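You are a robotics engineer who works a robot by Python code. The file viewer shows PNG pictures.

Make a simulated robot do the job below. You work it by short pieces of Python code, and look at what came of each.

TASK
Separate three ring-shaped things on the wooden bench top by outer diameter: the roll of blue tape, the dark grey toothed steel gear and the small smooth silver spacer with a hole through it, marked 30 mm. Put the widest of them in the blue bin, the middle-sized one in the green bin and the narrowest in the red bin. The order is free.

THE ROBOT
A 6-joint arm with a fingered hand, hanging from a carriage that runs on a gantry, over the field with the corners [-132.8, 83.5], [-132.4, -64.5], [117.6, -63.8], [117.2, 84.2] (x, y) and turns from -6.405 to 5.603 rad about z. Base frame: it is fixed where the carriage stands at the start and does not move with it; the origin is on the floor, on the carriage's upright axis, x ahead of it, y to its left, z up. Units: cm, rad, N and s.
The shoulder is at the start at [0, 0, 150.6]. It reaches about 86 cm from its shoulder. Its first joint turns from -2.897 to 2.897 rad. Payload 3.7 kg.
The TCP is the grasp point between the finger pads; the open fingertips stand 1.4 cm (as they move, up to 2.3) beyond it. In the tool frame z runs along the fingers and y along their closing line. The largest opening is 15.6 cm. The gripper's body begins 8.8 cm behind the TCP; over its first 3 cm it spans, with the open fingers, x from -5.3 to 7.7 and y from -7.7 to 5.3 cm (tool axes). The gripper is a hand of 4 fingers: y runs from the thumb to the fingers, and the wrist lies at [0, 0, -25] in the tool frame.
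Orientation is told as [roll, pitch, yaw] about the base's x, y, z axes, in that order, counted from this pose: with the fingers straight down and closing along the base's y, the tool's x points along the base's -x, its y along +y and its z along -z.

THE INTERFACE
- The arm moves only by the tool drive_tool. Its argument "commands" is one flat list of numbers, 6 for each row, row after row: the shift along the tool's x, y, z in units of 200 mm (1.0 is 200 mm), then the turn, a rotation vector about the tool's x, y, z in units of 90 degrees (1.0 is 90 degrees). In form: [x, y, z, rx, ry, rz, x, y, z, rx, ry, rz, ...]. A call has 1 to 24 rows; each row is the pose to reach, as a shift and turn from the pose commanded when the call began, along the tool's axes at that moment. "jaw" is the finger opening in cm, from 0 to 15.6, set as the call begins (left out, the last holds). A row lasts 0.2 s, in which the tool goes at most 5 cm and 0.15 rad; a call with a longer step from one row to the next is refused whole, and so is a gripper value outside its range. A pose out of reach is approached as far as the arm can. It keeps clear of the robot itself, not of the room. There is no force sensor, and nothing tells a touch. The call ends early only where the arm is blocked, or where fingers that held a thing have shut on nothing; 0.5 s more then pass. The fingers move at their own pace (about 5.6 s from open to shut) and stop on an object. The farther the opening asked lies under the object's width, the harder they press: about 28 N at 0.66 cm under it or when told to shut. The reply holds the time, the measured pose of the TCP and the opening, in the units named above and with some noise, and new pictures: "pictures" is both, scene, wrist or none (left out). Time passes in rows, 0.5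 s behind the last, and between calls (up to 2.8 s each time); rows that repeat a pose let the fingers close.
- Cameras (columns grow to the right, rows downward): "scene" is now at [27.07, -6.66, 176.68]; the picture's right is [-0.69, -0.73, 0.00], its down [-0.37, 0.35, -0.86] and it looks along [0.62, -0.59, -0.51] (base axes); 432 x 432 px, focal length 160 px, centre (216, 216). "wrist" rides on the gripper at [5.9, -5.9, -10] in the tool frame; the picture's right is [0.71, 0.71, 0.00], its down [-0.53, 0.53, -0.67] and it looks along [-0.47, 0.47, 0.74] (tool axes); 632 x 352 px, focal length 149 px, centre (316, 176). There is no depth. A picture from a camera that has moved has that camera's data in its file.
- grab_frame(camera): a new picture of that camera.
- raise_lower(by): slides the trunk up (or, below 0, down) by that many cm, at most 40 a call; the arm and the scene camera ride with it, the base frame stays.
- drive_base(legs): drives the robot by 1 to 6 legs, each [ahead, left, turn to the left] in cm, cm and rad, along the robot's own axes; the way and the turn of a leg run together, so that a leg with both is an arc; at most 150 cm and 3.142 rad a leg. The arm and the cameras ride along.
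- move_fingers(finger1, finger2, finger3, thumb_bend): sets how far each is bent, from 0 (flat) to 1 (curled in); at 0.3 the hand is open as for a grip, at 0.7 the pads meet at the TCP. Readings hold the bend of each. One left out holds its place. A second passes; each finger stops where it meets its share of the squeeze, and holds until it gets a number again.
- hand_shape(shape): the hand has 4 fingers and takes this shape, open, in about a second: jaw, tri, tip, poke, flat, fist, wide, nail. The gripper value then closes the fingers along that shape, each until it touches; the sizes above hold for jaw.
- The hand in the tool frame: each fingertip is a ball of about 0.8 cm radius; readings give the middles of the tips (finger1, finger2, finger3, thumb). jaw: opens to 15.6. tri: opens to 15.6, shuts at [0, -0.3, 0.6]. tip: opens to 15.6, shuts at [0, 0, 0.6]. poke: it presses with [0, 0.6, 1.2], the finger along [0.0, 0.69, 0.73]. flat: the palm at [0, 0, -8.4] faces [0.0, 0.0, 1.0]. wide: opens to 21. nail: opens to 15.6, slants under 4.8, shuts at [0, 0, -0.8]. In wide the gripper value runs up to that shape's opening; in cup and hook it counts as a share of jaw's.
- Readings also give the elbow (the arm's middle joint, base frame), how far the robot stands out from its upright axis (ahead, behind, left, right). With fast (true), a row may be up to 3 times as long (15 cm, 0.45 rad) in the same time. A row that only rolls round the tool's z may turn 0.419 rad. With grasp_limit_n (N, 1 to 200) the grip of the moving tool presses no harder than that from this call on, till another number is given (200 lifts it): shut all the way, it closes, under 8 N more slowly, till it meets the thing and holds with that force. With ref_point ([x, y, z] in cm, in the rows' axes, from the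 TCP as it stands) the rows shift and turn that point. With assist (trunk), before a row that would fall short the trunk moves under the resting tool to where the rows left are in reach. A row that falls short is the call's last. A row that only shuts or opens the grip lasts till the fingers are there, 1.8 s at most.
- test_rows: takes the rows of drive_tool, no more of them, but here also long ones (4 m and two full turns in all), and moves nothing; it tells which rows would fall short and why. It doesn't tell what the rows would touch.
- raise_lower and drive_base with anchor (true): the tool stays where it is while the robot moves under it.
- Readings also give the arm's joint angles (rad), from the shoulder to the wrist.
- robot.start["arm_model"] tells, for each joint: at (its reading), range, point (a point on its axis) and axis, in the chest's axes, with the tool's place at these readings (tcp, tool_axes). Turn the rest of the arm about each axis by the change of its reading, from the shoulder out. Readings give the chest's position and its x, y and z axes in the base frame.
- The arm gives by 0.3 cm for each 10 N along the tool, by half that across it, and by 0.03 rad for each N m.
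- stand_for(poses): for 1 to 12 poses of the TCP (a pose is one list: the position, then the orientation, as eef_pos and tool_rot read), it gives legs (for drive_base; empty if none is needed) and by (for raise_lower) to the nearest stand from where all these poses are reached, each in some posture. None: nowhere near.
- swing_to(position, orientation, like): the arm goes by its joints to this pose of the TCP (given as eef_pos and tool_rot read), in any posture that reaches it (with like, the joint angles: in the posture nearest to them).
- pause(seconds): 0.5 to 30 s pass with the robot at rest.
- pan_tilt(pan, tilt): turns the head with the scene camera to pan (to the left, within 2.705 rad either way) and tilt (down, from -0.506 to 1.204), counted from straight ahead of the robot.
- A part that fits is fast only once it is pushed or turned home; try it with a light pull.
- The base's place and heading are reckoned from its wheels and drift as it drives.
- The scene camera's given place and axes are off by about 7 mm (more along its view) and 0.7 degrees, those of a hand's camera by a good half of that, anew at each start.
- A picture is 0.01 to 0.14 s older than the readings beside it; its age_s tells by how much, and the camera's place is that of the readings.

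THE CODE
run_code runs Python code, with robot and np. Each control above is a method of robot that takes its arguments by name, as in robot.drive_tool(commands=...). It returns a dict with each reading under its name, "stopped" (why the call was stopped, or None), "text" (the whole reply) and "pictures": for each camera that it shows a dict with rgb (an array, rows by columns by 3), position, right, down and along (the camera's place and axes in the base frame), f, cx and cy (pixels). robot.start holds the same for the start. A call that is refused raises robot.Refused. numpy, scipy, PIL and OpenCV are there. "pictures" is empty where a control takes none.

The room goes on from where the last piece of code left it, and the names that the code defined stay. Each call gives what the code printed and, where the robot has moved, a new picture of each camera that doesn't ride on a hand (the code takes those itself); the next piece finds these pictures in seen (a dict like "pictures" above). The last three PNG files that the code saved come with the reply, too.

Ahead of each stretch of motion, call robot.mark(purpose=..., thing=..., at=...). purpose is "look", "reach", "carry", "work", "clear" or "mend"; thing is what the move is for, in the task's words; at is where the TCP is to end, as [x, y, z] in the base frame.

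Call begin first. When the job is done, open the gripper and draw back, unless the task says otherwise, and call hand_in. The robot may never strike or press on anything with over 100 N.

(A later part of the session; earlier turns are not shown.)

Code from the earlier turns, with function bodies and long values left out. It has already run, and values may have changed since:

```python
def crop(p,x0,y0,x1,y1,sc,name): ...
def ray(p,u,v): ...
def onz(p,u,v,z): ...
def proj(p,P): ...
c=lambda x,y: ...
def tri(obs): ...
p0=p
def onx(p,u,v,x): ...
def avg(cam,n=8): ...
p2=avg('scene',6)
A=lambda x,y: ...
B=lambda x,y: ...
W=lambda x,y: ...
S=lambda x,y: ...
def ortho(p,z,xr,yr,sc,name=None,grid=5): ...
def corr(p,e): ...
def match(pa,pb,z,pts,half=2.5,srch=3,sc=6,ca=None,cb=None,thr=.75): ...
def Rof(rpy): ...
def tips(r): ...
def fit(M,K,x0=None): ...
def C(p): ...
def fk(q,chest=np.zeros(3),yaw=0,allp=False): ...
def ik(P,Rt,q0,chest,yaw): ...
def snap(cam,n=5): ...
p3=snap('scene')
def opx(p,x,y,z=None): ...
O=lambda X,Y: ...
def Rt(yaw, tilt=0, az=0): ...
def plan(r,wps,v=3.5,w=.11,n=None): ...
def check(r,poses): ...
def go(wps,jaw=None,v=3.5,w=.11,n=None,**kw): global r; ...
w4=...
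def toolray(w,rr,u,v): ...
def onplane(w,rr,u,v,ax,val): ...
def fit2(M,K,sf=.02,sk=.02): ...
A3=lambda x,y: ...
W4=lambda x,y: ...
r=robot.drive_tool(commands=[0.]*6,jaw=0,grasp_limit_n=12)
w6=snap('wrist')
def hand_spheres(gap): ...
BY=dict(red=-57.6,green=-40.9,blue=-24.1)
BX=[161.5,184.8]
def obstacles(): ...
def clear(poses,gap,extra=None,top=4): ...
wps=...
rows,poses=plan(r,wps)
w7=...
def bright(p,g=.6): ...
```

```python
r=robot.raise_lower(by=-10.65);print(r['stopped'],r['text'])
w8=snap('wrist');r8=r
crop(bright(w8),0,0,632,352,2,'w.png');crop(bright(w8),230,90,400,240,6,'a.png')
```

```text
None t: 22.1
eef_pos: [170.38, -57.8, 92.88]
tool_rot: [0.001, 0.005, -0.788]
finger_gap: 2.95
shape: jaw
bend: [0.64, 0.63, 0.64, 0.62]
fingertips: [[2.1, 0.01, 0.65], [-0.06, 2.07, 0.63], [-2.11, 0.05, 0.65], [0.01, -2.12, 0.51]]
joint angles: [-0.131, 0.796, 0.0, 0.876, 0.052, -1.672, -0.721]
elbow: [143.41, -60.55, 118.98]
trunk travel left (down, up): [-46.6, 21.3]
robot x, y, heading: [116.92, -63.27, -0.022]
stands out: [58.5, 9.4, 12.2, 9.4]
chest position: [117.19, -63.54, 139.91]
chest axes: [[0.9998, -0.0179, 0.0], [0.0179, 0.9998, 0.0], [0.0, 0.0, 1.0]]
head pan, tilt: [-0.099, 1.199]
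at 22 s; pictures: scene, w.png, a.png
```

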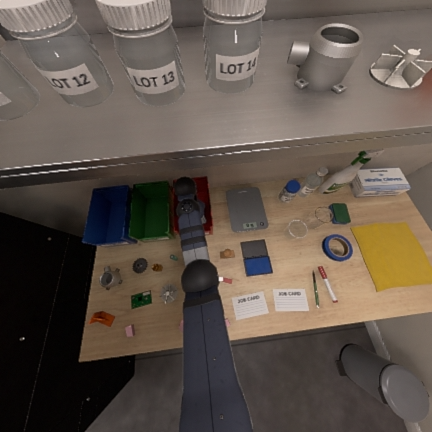

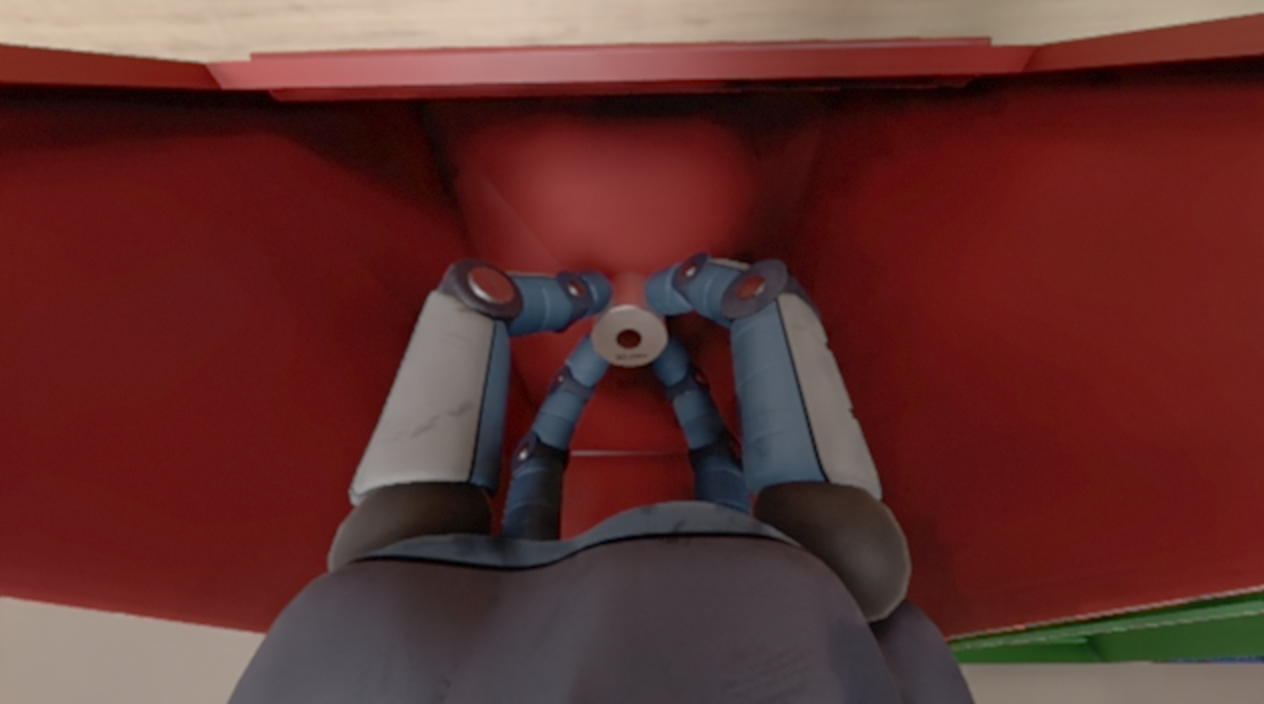

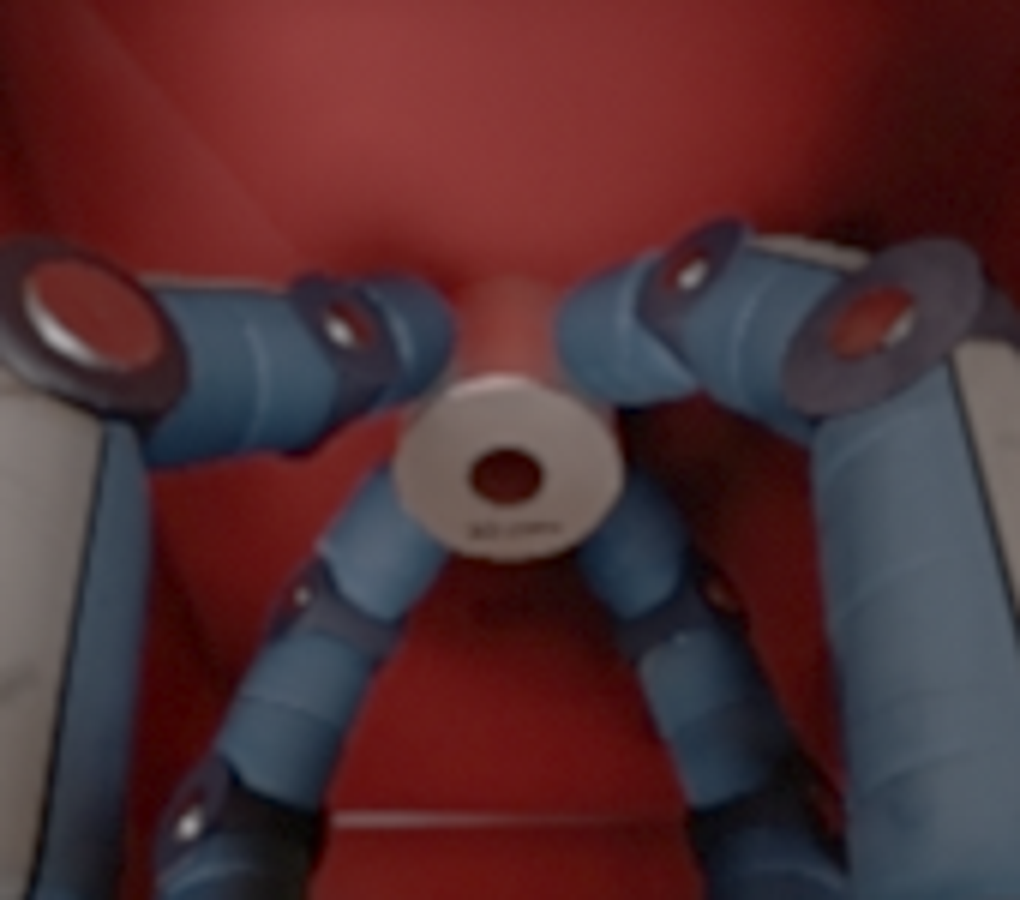

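```python
def release(wps,jaw,hold=4,v=3.):
    global r
    rows,poses=plan(r,wps,v)
    rows=[0.]*(6*hold)+rows
    t=robot.test_rows(commands=rows)['text']
    if 'would fall short: row' in t:
        print('NOT RUN',t);check(r,poses);return False
    r=robot.drive_tool(commands=rows,jaw=jaw);print(r['stopped']);print(r['text']);return True
robot.mark(purpose="clear",thing="the small silver spacer in the red bin",at=[170.6,-57.7,102.5])
if release([([170.6,-57.7,102.5],Rt(-45))],5.5):
    w9=snap('wrist');p9=snap('scene')
    crop(bright(w9),0,0,632,352,2,'w.png');crop(bright(p9,.8),70,170,230,330,6,'a.png')
    wps=[([171,-59,105.8],Rt(-46,7,5)),([172.5,-70,106.3],Rt(-55,4,-7)),([168,-89,106.3],Rt(-73,3,-27)),([157.5,-105.5,106.3],Rt(-92,4,-46)),([149.85,-116.3,106.3],Rt(-103,5.5,-58))]
    rows,poses=plan(r,wps);clear(poses[:6],8);clear(poses[5:],13.3);check(r,poses);print(robot.test_rows(commands=rows)['text'])
```

```text
None
t: 25.6
eef_pos: [170.5, -57.5, 102.6]
tool_rot: [-0.001, -0.003, -0.789]
finger_gap: 5.62
shape: jaw
bend: [0.56, 0.56, 0.56, 0.55]
fingertips: [[3.58, -0.01, 0.64], [0.0, 3.54, 0.54], [-3.66, 0.05, 0.62], [0.03, -3.53, 0.62]]
joint angles: [-0.129, 0.852, 0.0, 1.126, -0.009, -1.977, -0.663]
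elbow: [144.67, -60.33, 120.36]
joints allow a turn about the tool's z of: [3.665, -2.269]
trunk travel left (down, up): [-46.6, 21.3]
robot x, y, heading: [116.92, -63.27, -0.022]
stands out: [59.2, 9.4, 12.8, 9.4]
chest position: [117.19, -63.54, 139.9]
chest axes: [[0.9998, -0.0179, 0.0], [0.0179, 0.9998, 0.0], [0.0, 0.0, 1.0]]
head pan, tilt: [-0.099, 1.199]
[('redR', (1.56, 1)), ('redL', (2.43, 0)), ('shelf', (3.06, 5)), ('greenR', (5.06, 0))]
[('redR', (2.2, 0)), ('shelf', (3.03, 5)), ('glass', (3.62, 8)), ('beaker', (6.45, 12))]
[170.67 -57.88 104.02] [-0.12  0.83  0.    1.24 -0.01 -2.01 -0.67] 0.06 elbow [144.38 -60.66 119.49]
[171.01 -59.04 105.81] [-0.1   0.81  0.    1.32  0.   -2.01 -0.69] 0.64 elbow [144.11 -61.3  119.06]
[171.55 -61.58 106.07] [-0.05  0.83  0.    1.29  0.01 -2.01 -0.7 ] 0.56 elbow [144.68 -62.56 119.71]
[172.11 -65.13 106.23] [ 0.01  0.87  0.    1.23  0.   -2.01 -0.72] 0.28 elbow [145.35 -64.36 120.66]
[172.47 -68.84 106.3 ] [ 0.08  0.9   0.    1.18 -0.   -2.   -0.72] 0.0 elbow [145.81 -66.29 121.53]
[172.42 -72.14 106.3 ] [ 0.14  0.92  0.    1.14 -0.   -1.99 -0.73] 0.0 elbow [145.92 -68.01 122.05]
[171.99 -75.42 106.3 ] [ 0.2   0.93  0.    1.11 -0.   -1.98 -0.74] 0.0 elbow [145.8  -69.74 122.37]
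[171.29 -78.7  106.3 ] [ 0.26  0.94  0.    1.1  -0.   -1.98 -0.74] 0.0 elbow [145.5  -71.47 122.58]
[170.39 -81.95 106.3 ] [ 0.32  0.94  0.    1.08 -0.   -1.97 -0.75] 0.0 elbow [145.08 -73.19 122.78]
[169.36 -85.14 106.3 ] [ 0.37  0.95  0.    1.07 -0.   -1.96 -0.75] 0.0 elbow [144.59 -74.88 123.01]
[168.28 -88.22 106.3 ] [ 0.43  0.96  0.    1.04 -0.   -1.95 -0.76] 0.0 elbow [144.06 -76.52 123.36]
[167.1  -91.17 106.3 ] [ 0.49  0.97  0.    1.02  0.   -1.94 -0.76] 0.0 elbow [143.47 -78.09 123.72]
[165.56 -94.03 106.3 ] [ 0.54  0.98  0.    1.01  0.   -1.93 -0.76] 0.0 elbow [142.65 -79.59 123.82]
[163.76 -96.81 106.3 ] [ 0.6   0.98  0.    1.01  0.   -1.93 -0.76] 0.0 elbow [141.67 -81.04 123.81]
[161.8  -99.55 106.3 ] [ 0.66  0.98  0.    1.01  0.   -1.92 -0.76] 0.0 elbow [140.6  -82.44 123.81]
[ 159.79 -102.27  106.3 ] [ 0.72  0.98  0.    1.    0.   -1.91 -0.77] 0.0 elbow [139.52 -83.84 123.98]
[ 157.85 -104.98  106.3 ] [ 0.78  1.    0.    0.96  0.   -1.89 -0.77] 0.0 elbow [138.5  -85.26 124.46]
[ 155.99 -107.71  106.3 ] [ 0.83  1.03  0.    0.9   0.   -1.85 -0.77] 0.0 elbow [137.54 -86.71 125.3 ]
[ 154.11 -110.42  106.3 ] [ 0.89  1.06  0.    0.82  0.   -1.81 -0.78] 0.0 elbow [136.57 -88.16 126.39]
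[ 152.19 -113.1   106.3 ] [ 0.94  1.11  0.    0.72  0.   -1.74 -0.78] 0.0 elbow [135.61 -89.62 127.87]
[ 150.63 -115.24  106.3 ] [ 0.98  1.16  0.    0.61  0.   -1.67 -0.79] 0.0 elbow [134.85 -90.84 129.56]
[ 149.85 -116.3   106.3 ] [ 1.    1.2   0.    0.52  0.01 -1.62 -0.8 ] 0.0 elbow [134.5  -91.48 130.74]
would fall short: row 2, 3 (row 2: joint 5 at its end (1 is at the shoulder); short by 1.2 cm and 0.035 rad; another posture of the arm reaches the last pose; with assist the robot looks for a place from which the rows are in reach)
fingertips at the last pose, as now bent (base frame): [[150.9, -113.0, 105.2], [153.5, -117.3, 105.6], [149.3, -120.0, 105.6], [146.7, -115.7, 105.2]]
at 26 s; pictures: scene, w.png, a.png
```

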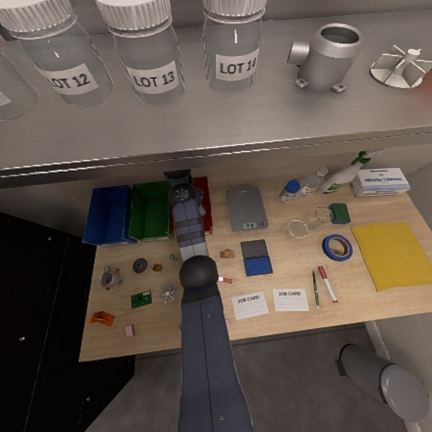

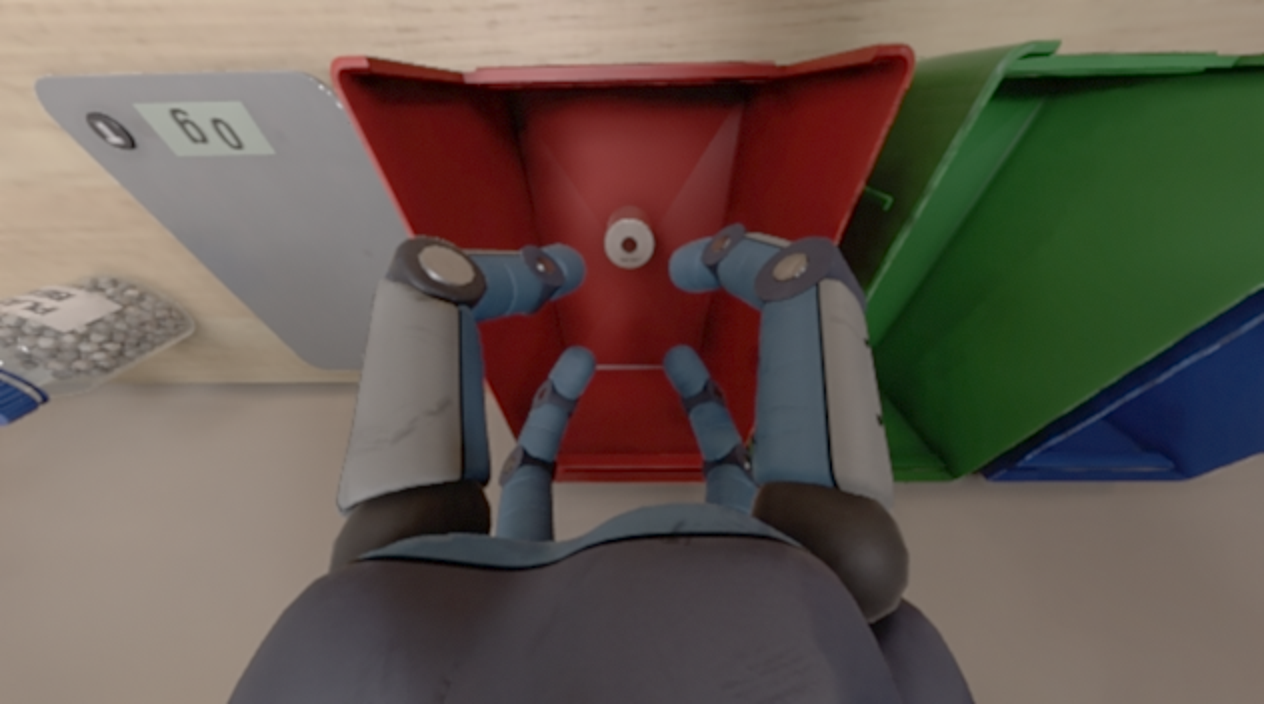

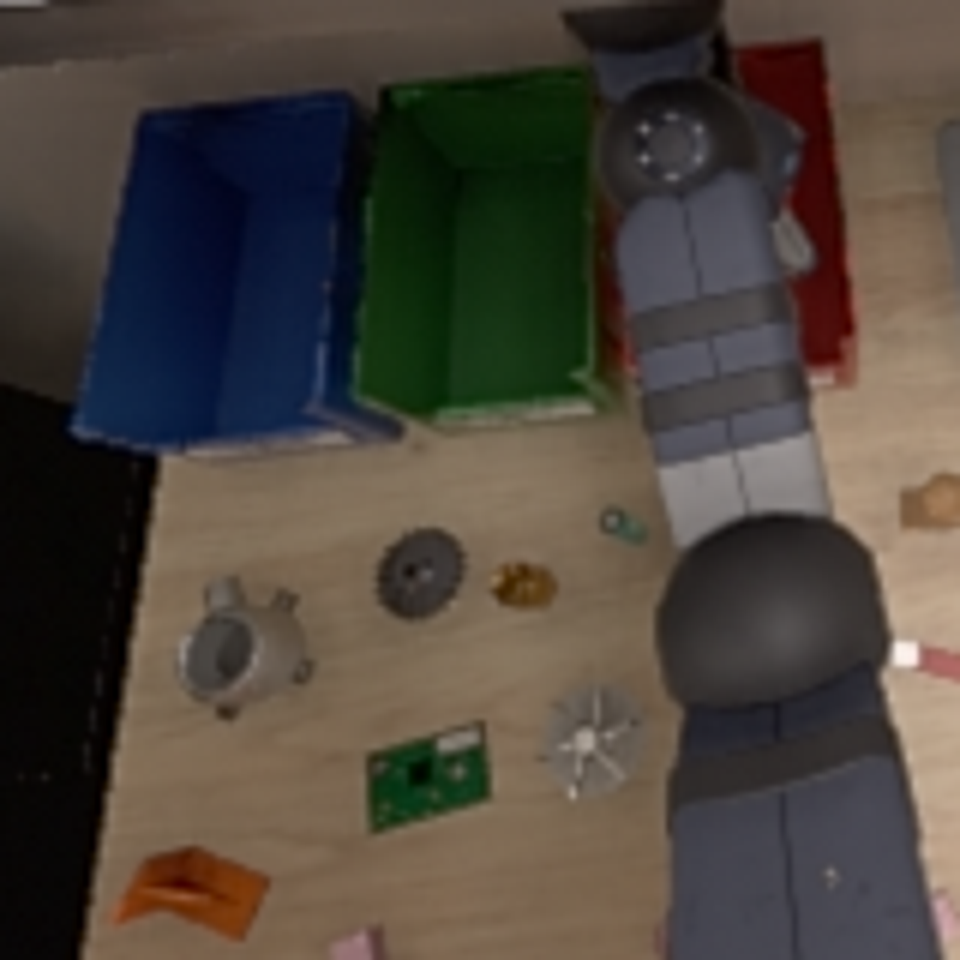

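```python
wps=[([172.6,-58.3,105.8],Rt(-46,7,5)),([173.3,-70,106.3],Rt(-55,4.5,-7)),([168,-89,106.3],Rt(-73,3.5,-27)),([157,-105,106.3],Rt(-92,4.5,-46)),([149.85,-116.3,106.0],Rt(-103,5.5,-58))]
rows,poses=plan(r,wps)
if min(clear(poses[:6],8),clear(poses[5:],13.3))>1.2:
    robot.mark(purpose="reach",thing="the roll of blue tape",at=[149.85,-116.3,92.4])
    if go(wps,jaw=13.3):
        w10=snap('wrist');p10=snap('scene');r10=r
        crop(w10,0,0,632,352,2,'w.png');ortho(C(w10),90.35,(135,165),(-132,-100),32,'a.png',grid=2);ortho(C(w10),92.75,(135,165),(-132,-100),32,'b.png',grid=2)
```

```text
[('redR', (1.7, 2)), ('redL', (2.21, 0)), ('shelf', (3.07, 5)), ('greenR', (4.83, 0))]
[('redR', (2.04, 0)), ('shelf', (3.05, 7)), ('glass', (3.65, 13)), ('redB', (5.87, 0))]
None
t: 30.5
eef_pos: [150.32, -116.43, 105.76]
tool_rot: [0.066, -0.068, -1.795]
finger_gap: 13.09
shape: jaw
bend: [0.36, 0.36, 0.36, 0.37]
fingertips: [[7.4, 0.0, 0.56], [0.01, 7.34, 0.76], [-7.39, -0.02, 0.58], [0.0, -7.5, 0.55]]
joint angles: [0.99, 1.293, 0.0, 0.279, 0.037, -1.477, -0.82]
elbow: [135.21, -91.77, 134.04]
joints allow a turn about the tool's z of: [3.84, -2.269]
trunk travel left (down, up): [-46.6, 21.3]
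robot x, y, heading: [116.92, -63.27, -0.022]
stands out: [42.9, 9.4, 9.4, 61.2]
chest position: [117.19, -63.54, 139.9]
chest axes: [[0.9998, -0.0178, 0.0], [0.0178, 0.9998, 0.0], [0.0, 0.0, 1.0]]
head pan, tilt: [-0.099, 1.199]
at 30 s; pictures: scene, w.png, a.png, b.png
```

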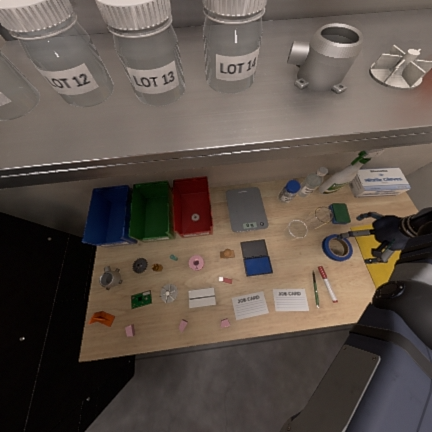

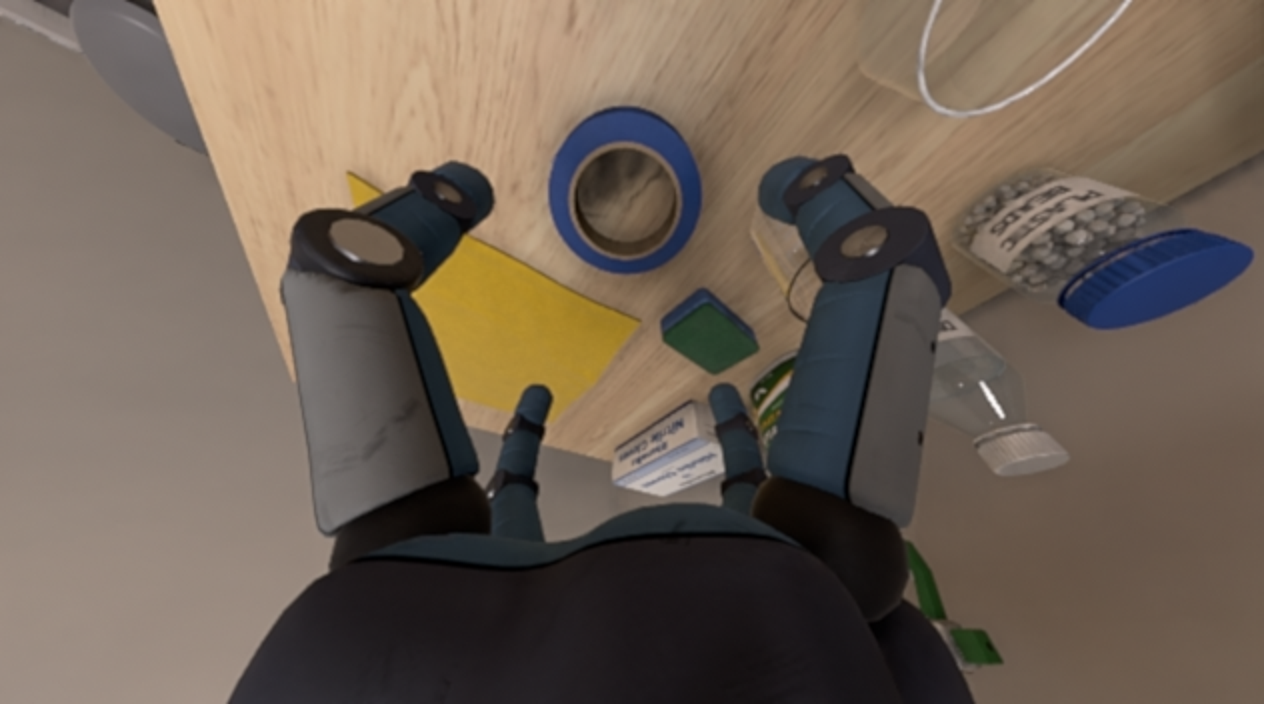

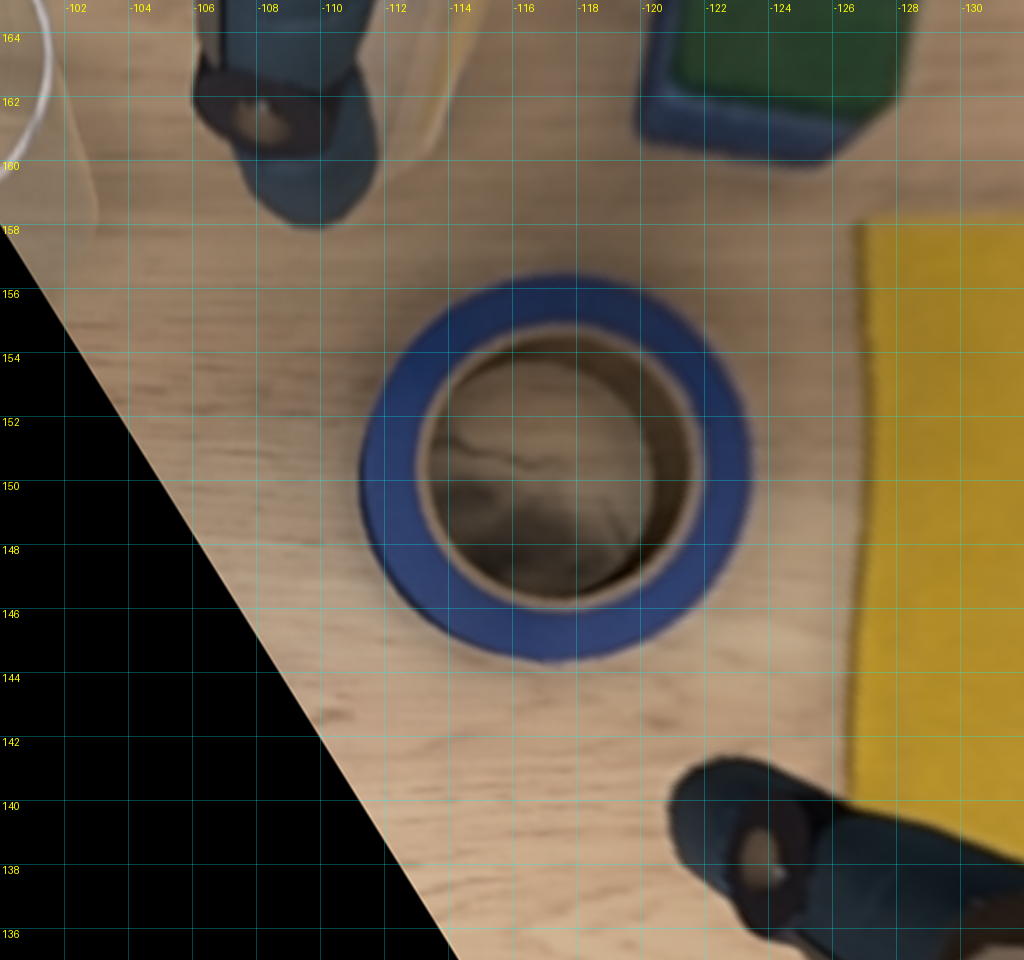

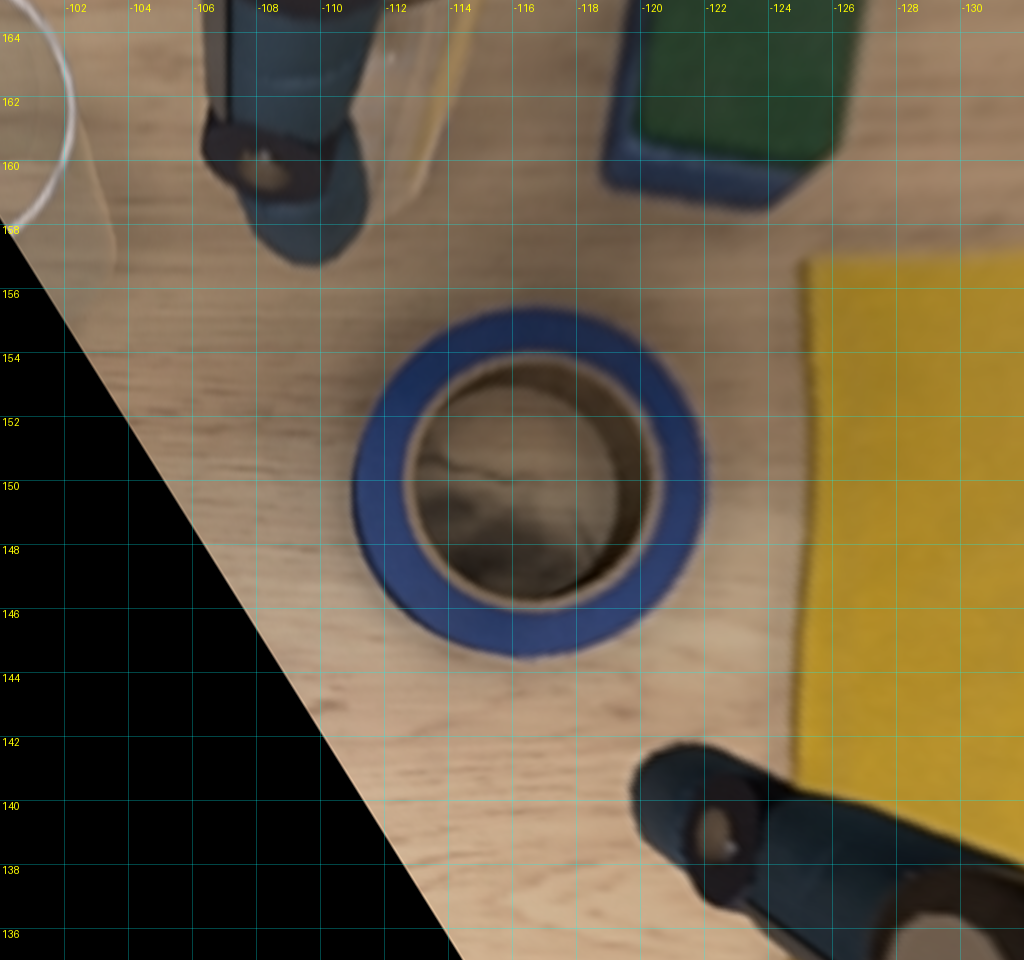

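```python
print(tips(r)-[0,0,13.3]);clear([(np.array(r['eef_pos'])-[0,0,z],Rof(r['tool_rot'])) for z in (0,5,10,13.3)],13.1)
r=robot.raise_lower(by=-13.3);print(r['stopped'],r['text']);print(tips(r))
w11=snap('wrist');r11=r
crop(w11,150,50,480,280,3.5,'w.png')
```

```text
[[ 151.99 -109.28   91.4 ]
 [ 157.51 -118.08   92.19]
 [ 148.69 -123.66   92.38]
 [ 143.04 -114.84   91.42]]
[('sponge', (1.54, 3)), ('glass', (4.27, 3)), ('marker', (4.79, 3)), ('beaker', (6.78, 3))]
None t: 32.5
eef_pos: [150.37, -116.59, 92.28]
tool_rot: [0.068, -0.069, -1.795]
finger_gap: 13.09
shape: jaw
bend: [0.36, 0.36, 0.36, 0.37]
fingertips: [[7.4, 0.0, 0.56], [0.01, 7.34, 0.76], [-7.39, -0.02, 0.58], [0.0, -7.5, 0.55]]
joint angles: [0.997, 1.297, 0.0, 0.272, -0.012, -1.473, -0.78]
elbow: [135.16, -91.87, 120.69]
trunk travel left (down, up): [-33.3, 34.6]
robot x, y, heading: [116.92, -63.27, -0.022]
stands out: [42.8, 9.4, 9.4, 61.3]
chest position: [117.22, -63.3, 126.69]
chest axes: [[0.9998, -0.0179, 0.0], [0.0179, 0.9998, 0.0], [0.0, 0.0, 1.0]]
head pan, tilt: [-0.099, 1.199]
[[ 152.04 -109.44   91.21]
 [ 157.56 -118.24   92.02]
 [ 148.74 -123.82   92.21]
 [ 143.09 -115.01   91.22]]
at 33 s; pictures: scene, w.png
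```

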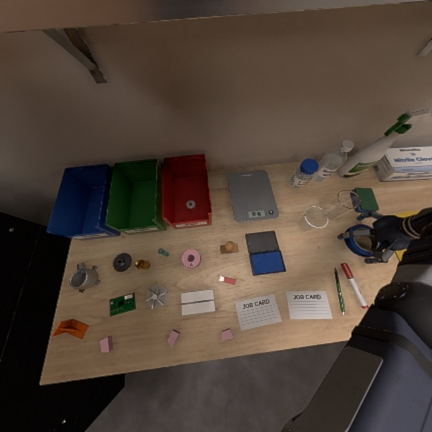

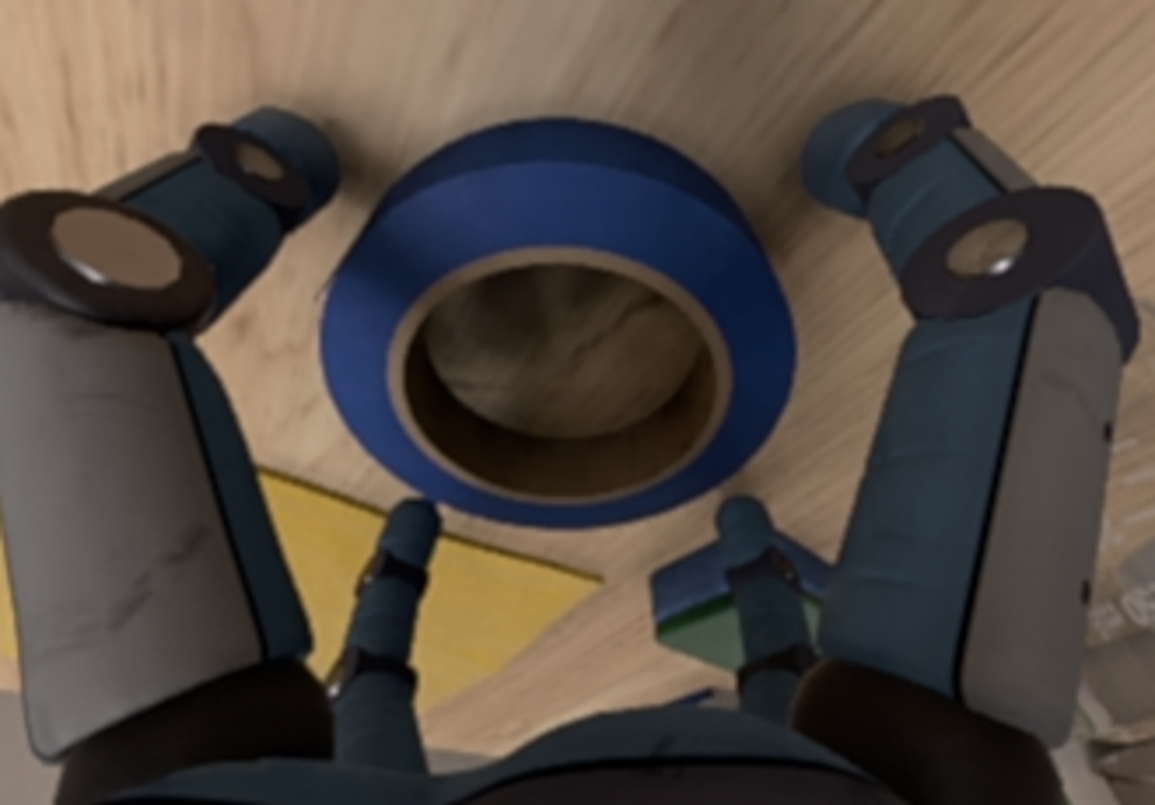

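```python
r=robot.drive_tool(commands=[0.]*6,jaw=0,grasp_limit_n=14);print(r['text'])
w12=snap('wrist');p12=snap('scene');r12=r
crop(w12,150,50,480,280,3.5,'w.png')
ortho(bright(C(p12),.75),90.35,(135,190),(-65,-10),19,'a.png');ortho(bright(C(p12),.75),102.4,(135,190),(-65,-10),19,'b.png')
```

```text
t: 34.9
eef_pos: [150.43, -116.52, 92.24]
tool_rot: [0.068, -0.066, -1.794]
finger_gap: 10.24
shape: jaw
bend: [0.44, 0.45, 0.44, 0.43]
fingertips: [[5.93, 0.12, 0.58], [0.03, 5.71, 0.57], [-5.89, 0.02, 0.59], [0.04, -6.24, 0.6]]
joint angles: [0.997, 1.295, 0.0, 0.272, -0.009, -1.473, -0.785]
elbow: [135.07, -92.28, 120.6]
joints allow a turn about the tool's z of: [3.84, -2.269]
trunk travel left (down, up): [-33.3, 34.6]
robot x, y, heading: [116.92, -63.27, -0.022]
stands out: [42.2, 9.4, 9.4, 60.5]
chest position: [117.22, -63.3, 126.69]
chest axes: [[0.9998, -0.0179, 0.0], [0.0179, 0.9998, 0.0], [0.0, 0.0, 1.0]]
head pan, tilt: [-0.099, 1.199]
at 35 s; pictures: scene, w.png, a.png, b.png
```

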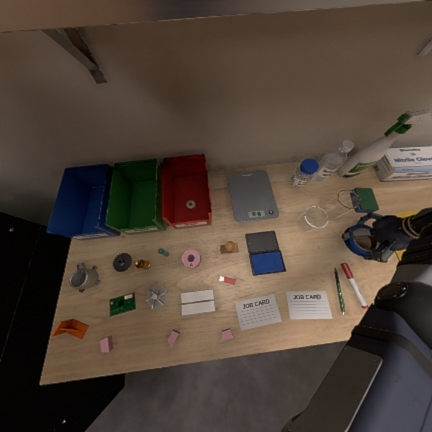

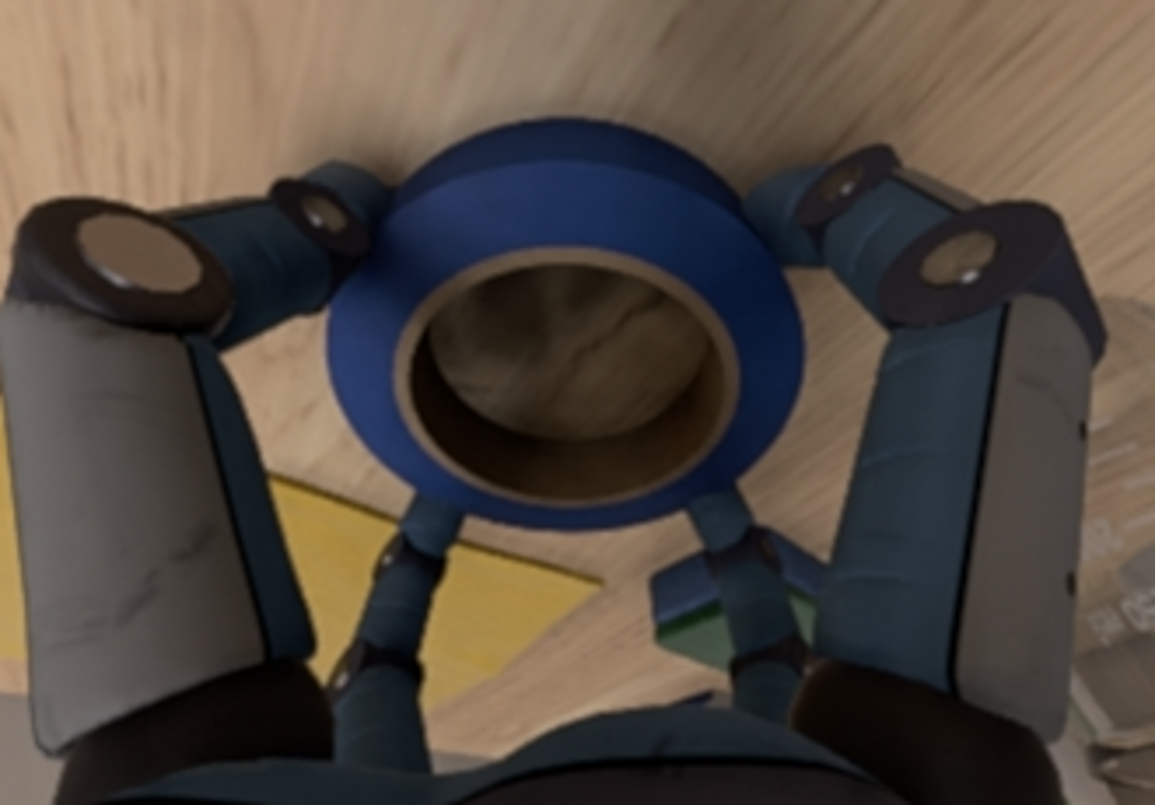

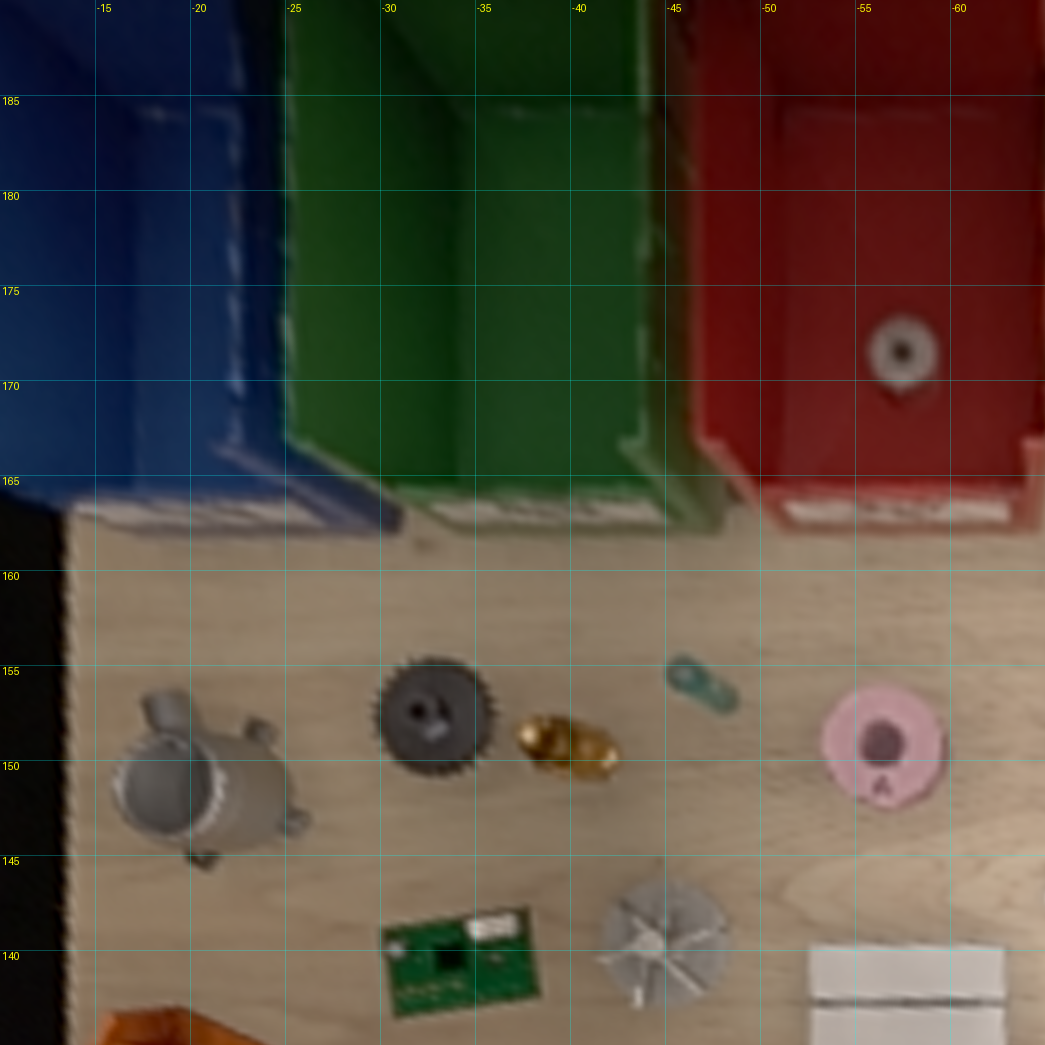

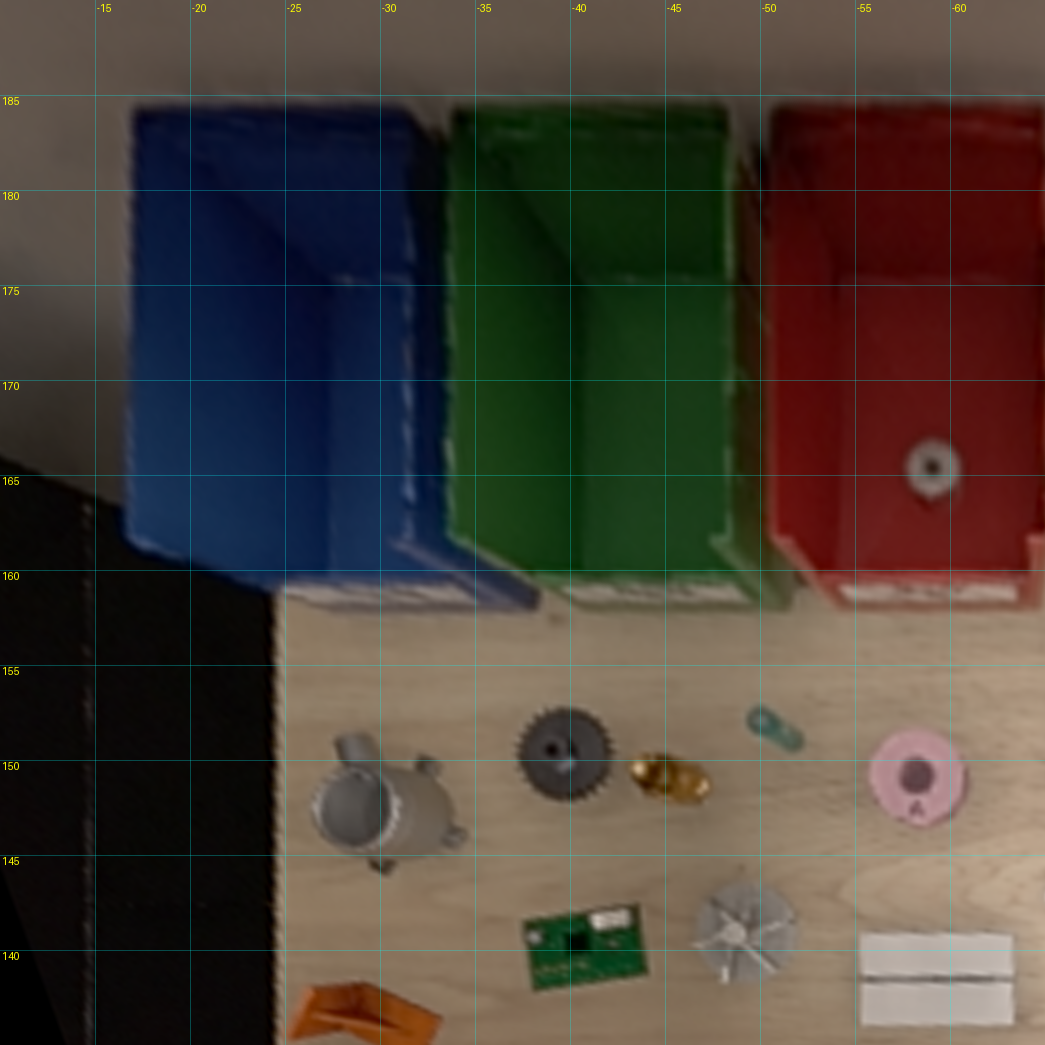

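```python
robot.mark(purpose="carry",thing="the roll of blue tape to the blue bin",at=[171.5,-24.1,92.7])
r=robot.raise_lower(by=18.3);print(r['stopped'],r['text'])
w13=snap('wrist');r13=r
crop(w13,150,50,480,280,3.5,'w.png')
if r['stopped'] is None and r['finger_gap']>9.5:
    r=robot.drive_base(legs=[[-0.5,30,0]]);print(r['stopped'],r['text'])
    w14=snap('wrist');p14=snap('scene');r14=r
    ortho(bright(C(p14),.75),90.35,(135,190),(-65,-10),19,'a.png');ortho(bright(C(p14),.75),102.4,(135,190),(-65,-10),19,'b.png')
```

```text
None t: 37.5
eef_pos: [150.19, -116.53, 110.46]
tool_rot: [0.066, -0.066, -1.794]
finger_gap: 10.25
shape: jaw
bend: [0.44, 0.45, 0.44, 0.43]
fingertips: [[5.93, 0.12, 0.58], [0.03, 5.71, 0.57], [-6.05, 0.14, 0.55], [0.04, -6.24, 0.6]]
joint angles: [0.995, 1.293, 0.0, 0.278, -0.003, -1.475, -0.789]
elbow: [135.07, -91.86, 139.13]
trunk travel left (down, up): [-51.6, 16.3]
robot x, y, heading: [116.92, -63.27, -0.022]
stands out: [42.2, 9.4, 9.4, 60.5]
chest position: [117.16, -63.48, 145.06]
chest axes: [[0.9998, -0.0179, 0.0], [0.0179, 0.9998, 0.0], [0.0, 0.0, 1.0]]
head pan, tilt: [-0.099, 1.199]
None t: 39.9
eef_pos: [150.44, -85.76, 110.53]
tool_rot: [0.066, -0.068, -1.793]
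finger_gap: 10.26
shape: jaw
bend: [0.44, 0.45, 0.44, 0.44]
fingertips: [[5.93, 0.12, 0.58], [0.03, 5.71, 0.57], [-6.05, 0.14, 0.55], [0.04, -6.24, 0.6]]
joint angles: [0.995, 1.293, 0.0, 0.278, 0.0, -1.477, -0.791]
elbow: [135.35, -61.02, 138.96]
trunk travel left (down, up): [-51.6, 16.3]
robot x, y, heading: [116.92, -32.56, -0.016]
stands out: [42.2, 9.4, 9.4, 60.5]
chest position: [117.3, -32.78, 144.91]
chest axes: [[0.9999, -0.0161, 0.0], [0.0161, 0.9999, 0.0], [0.0, 0.0, 1.0]]
head pan, tilt: [-0.099, 1.199]
at 40 s; pictures: scene, w.png, a.png, b.png
```

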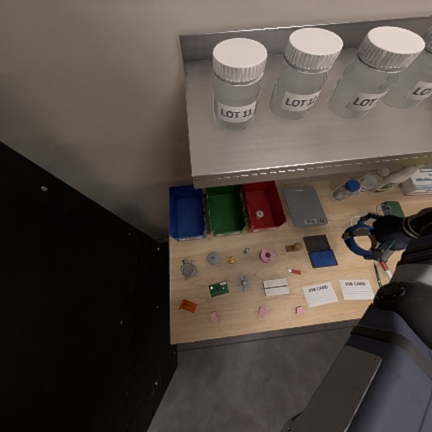

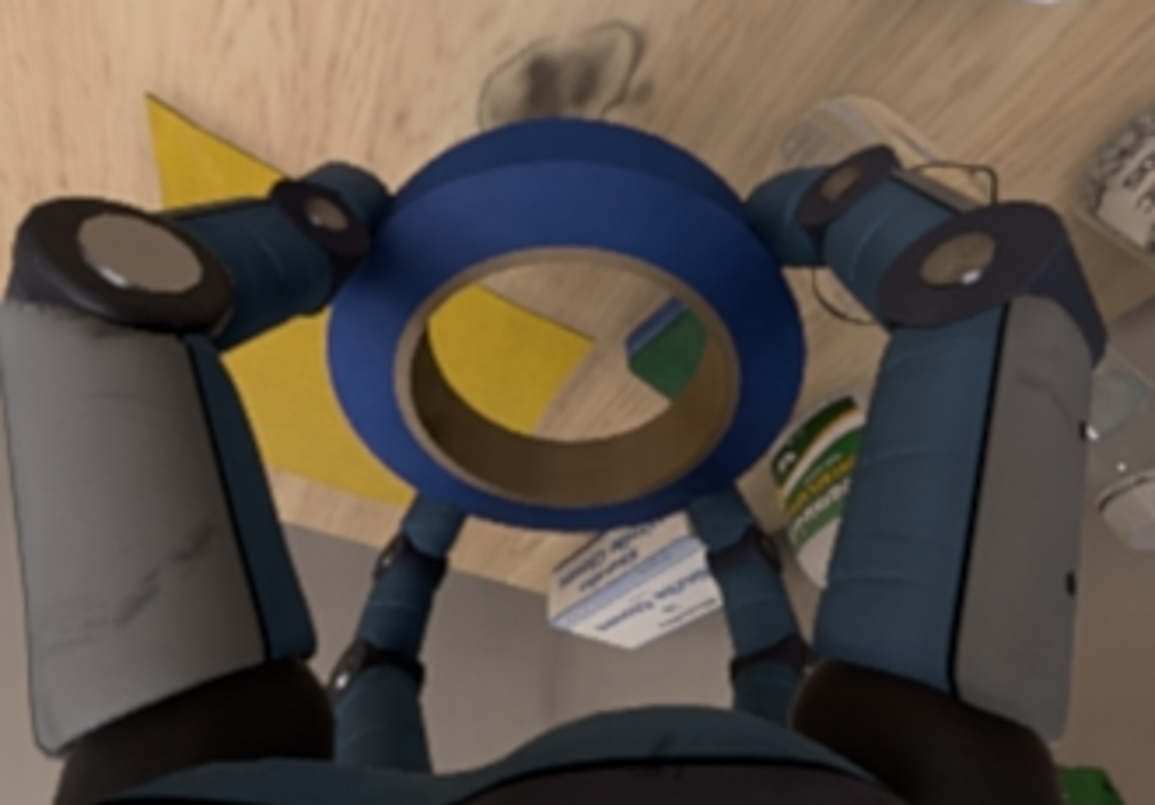

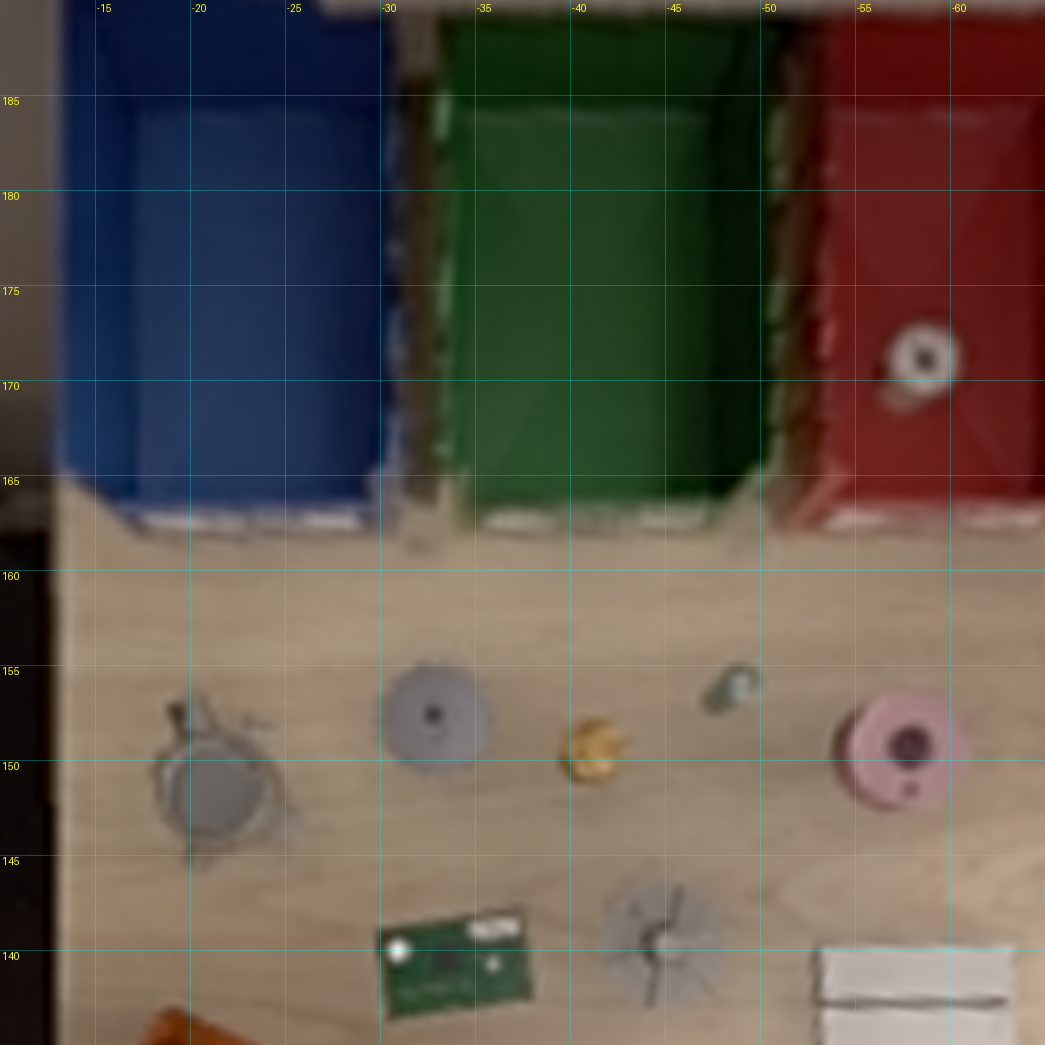

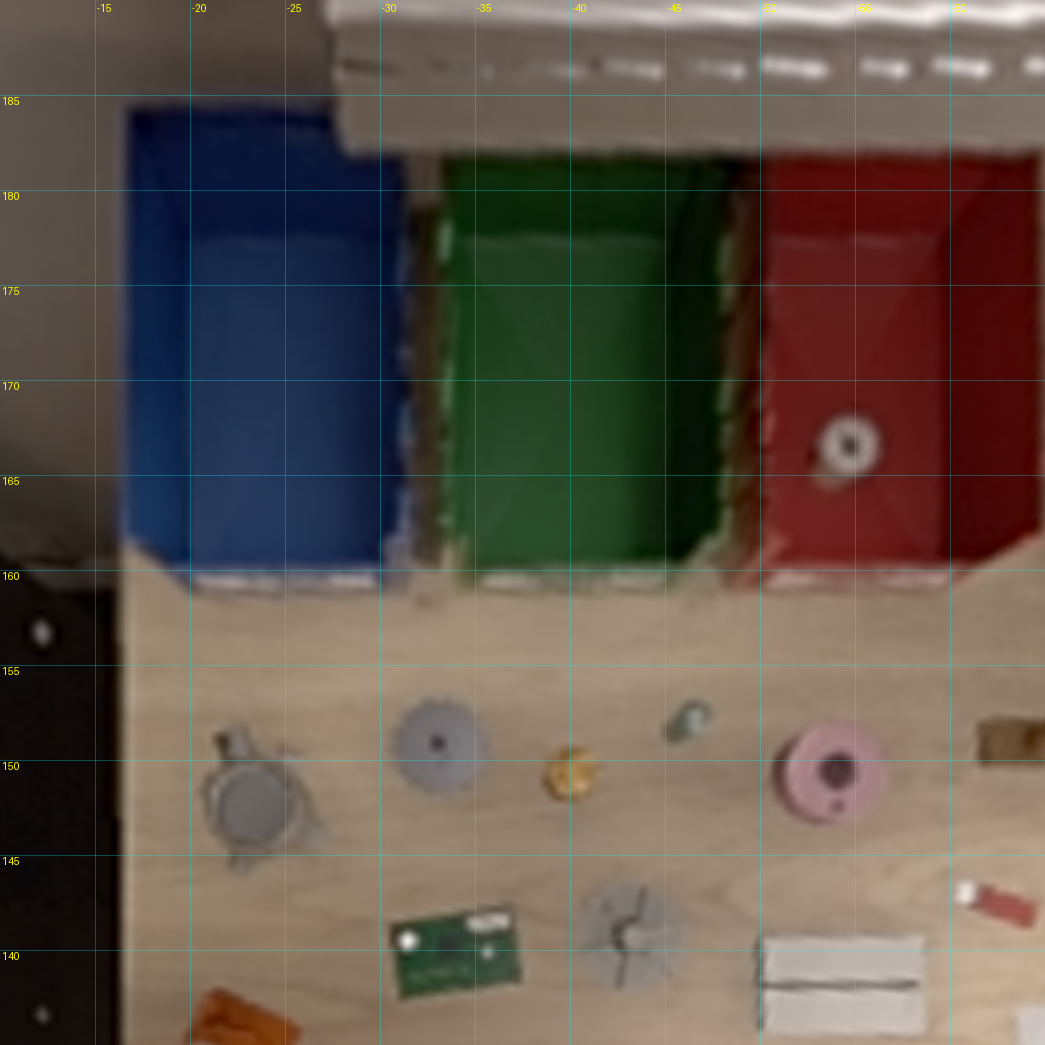

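```python
BY=dict(red=-57.5,green=-40.7,blue=-23.9);BX=[161.8,184.8]
def ony(p,u,v,y):
    d=ray(p,u,v);o=np.array(p['position']);return o+d*(y-o[1])/d[1]
b=onx(C(p12),100,82,186.3);print('bracket',b,ony(C(p12),97,70,b[1]),ony(C(p12),50,31,b[1]))
ring=[[4.4*np.cos(a),4.4*np.sin(a),.8,1.4] for a in np.arange(16)*np.pi/8]
wps=[([158,-64,108.3],Rt(-80,12,-37)),([164.5,-42,107.3],Rt(-58,17,-11)),([169,-28,106.8],Rt(-47,11,4)),([171.7,-23.9,105.5],Rt(-45,5.4,0))]
rows,poses=plan(r,wps)
if clear(poses,10.3,ring,8)>1.3 and go(wps):
    w15=snap('wrist');p15=snap('scene');r15=r
    crop(bright(w15),0,0,632,352,2,'w.png')
    ortho(bright(C(w15)),102.4,(158,188),(-44,-10),28,'a.png',grid=2)
    ortho(bright(C(w15)),90.6,(146,188),(-44,-10),28,'b.png',grid=2)
```

```text
bracket [186.3  -43.9  125.16] [188.05 -43.9  126.49] [180.65 -43.9  134.89]
[('blueR', (1.22, 18)), ('greenL', (1.24, 15)), ('blueL', (1.64, 20)), ('greenR', (2.16, 13)), ('redL', (2.46, 12)), ('shelf', (2.76, 7)), ('redR', (4.08, 6)), ('greenF', (6.84, 15))]
at 40 s; pictures: none, as the robot has not moved
```

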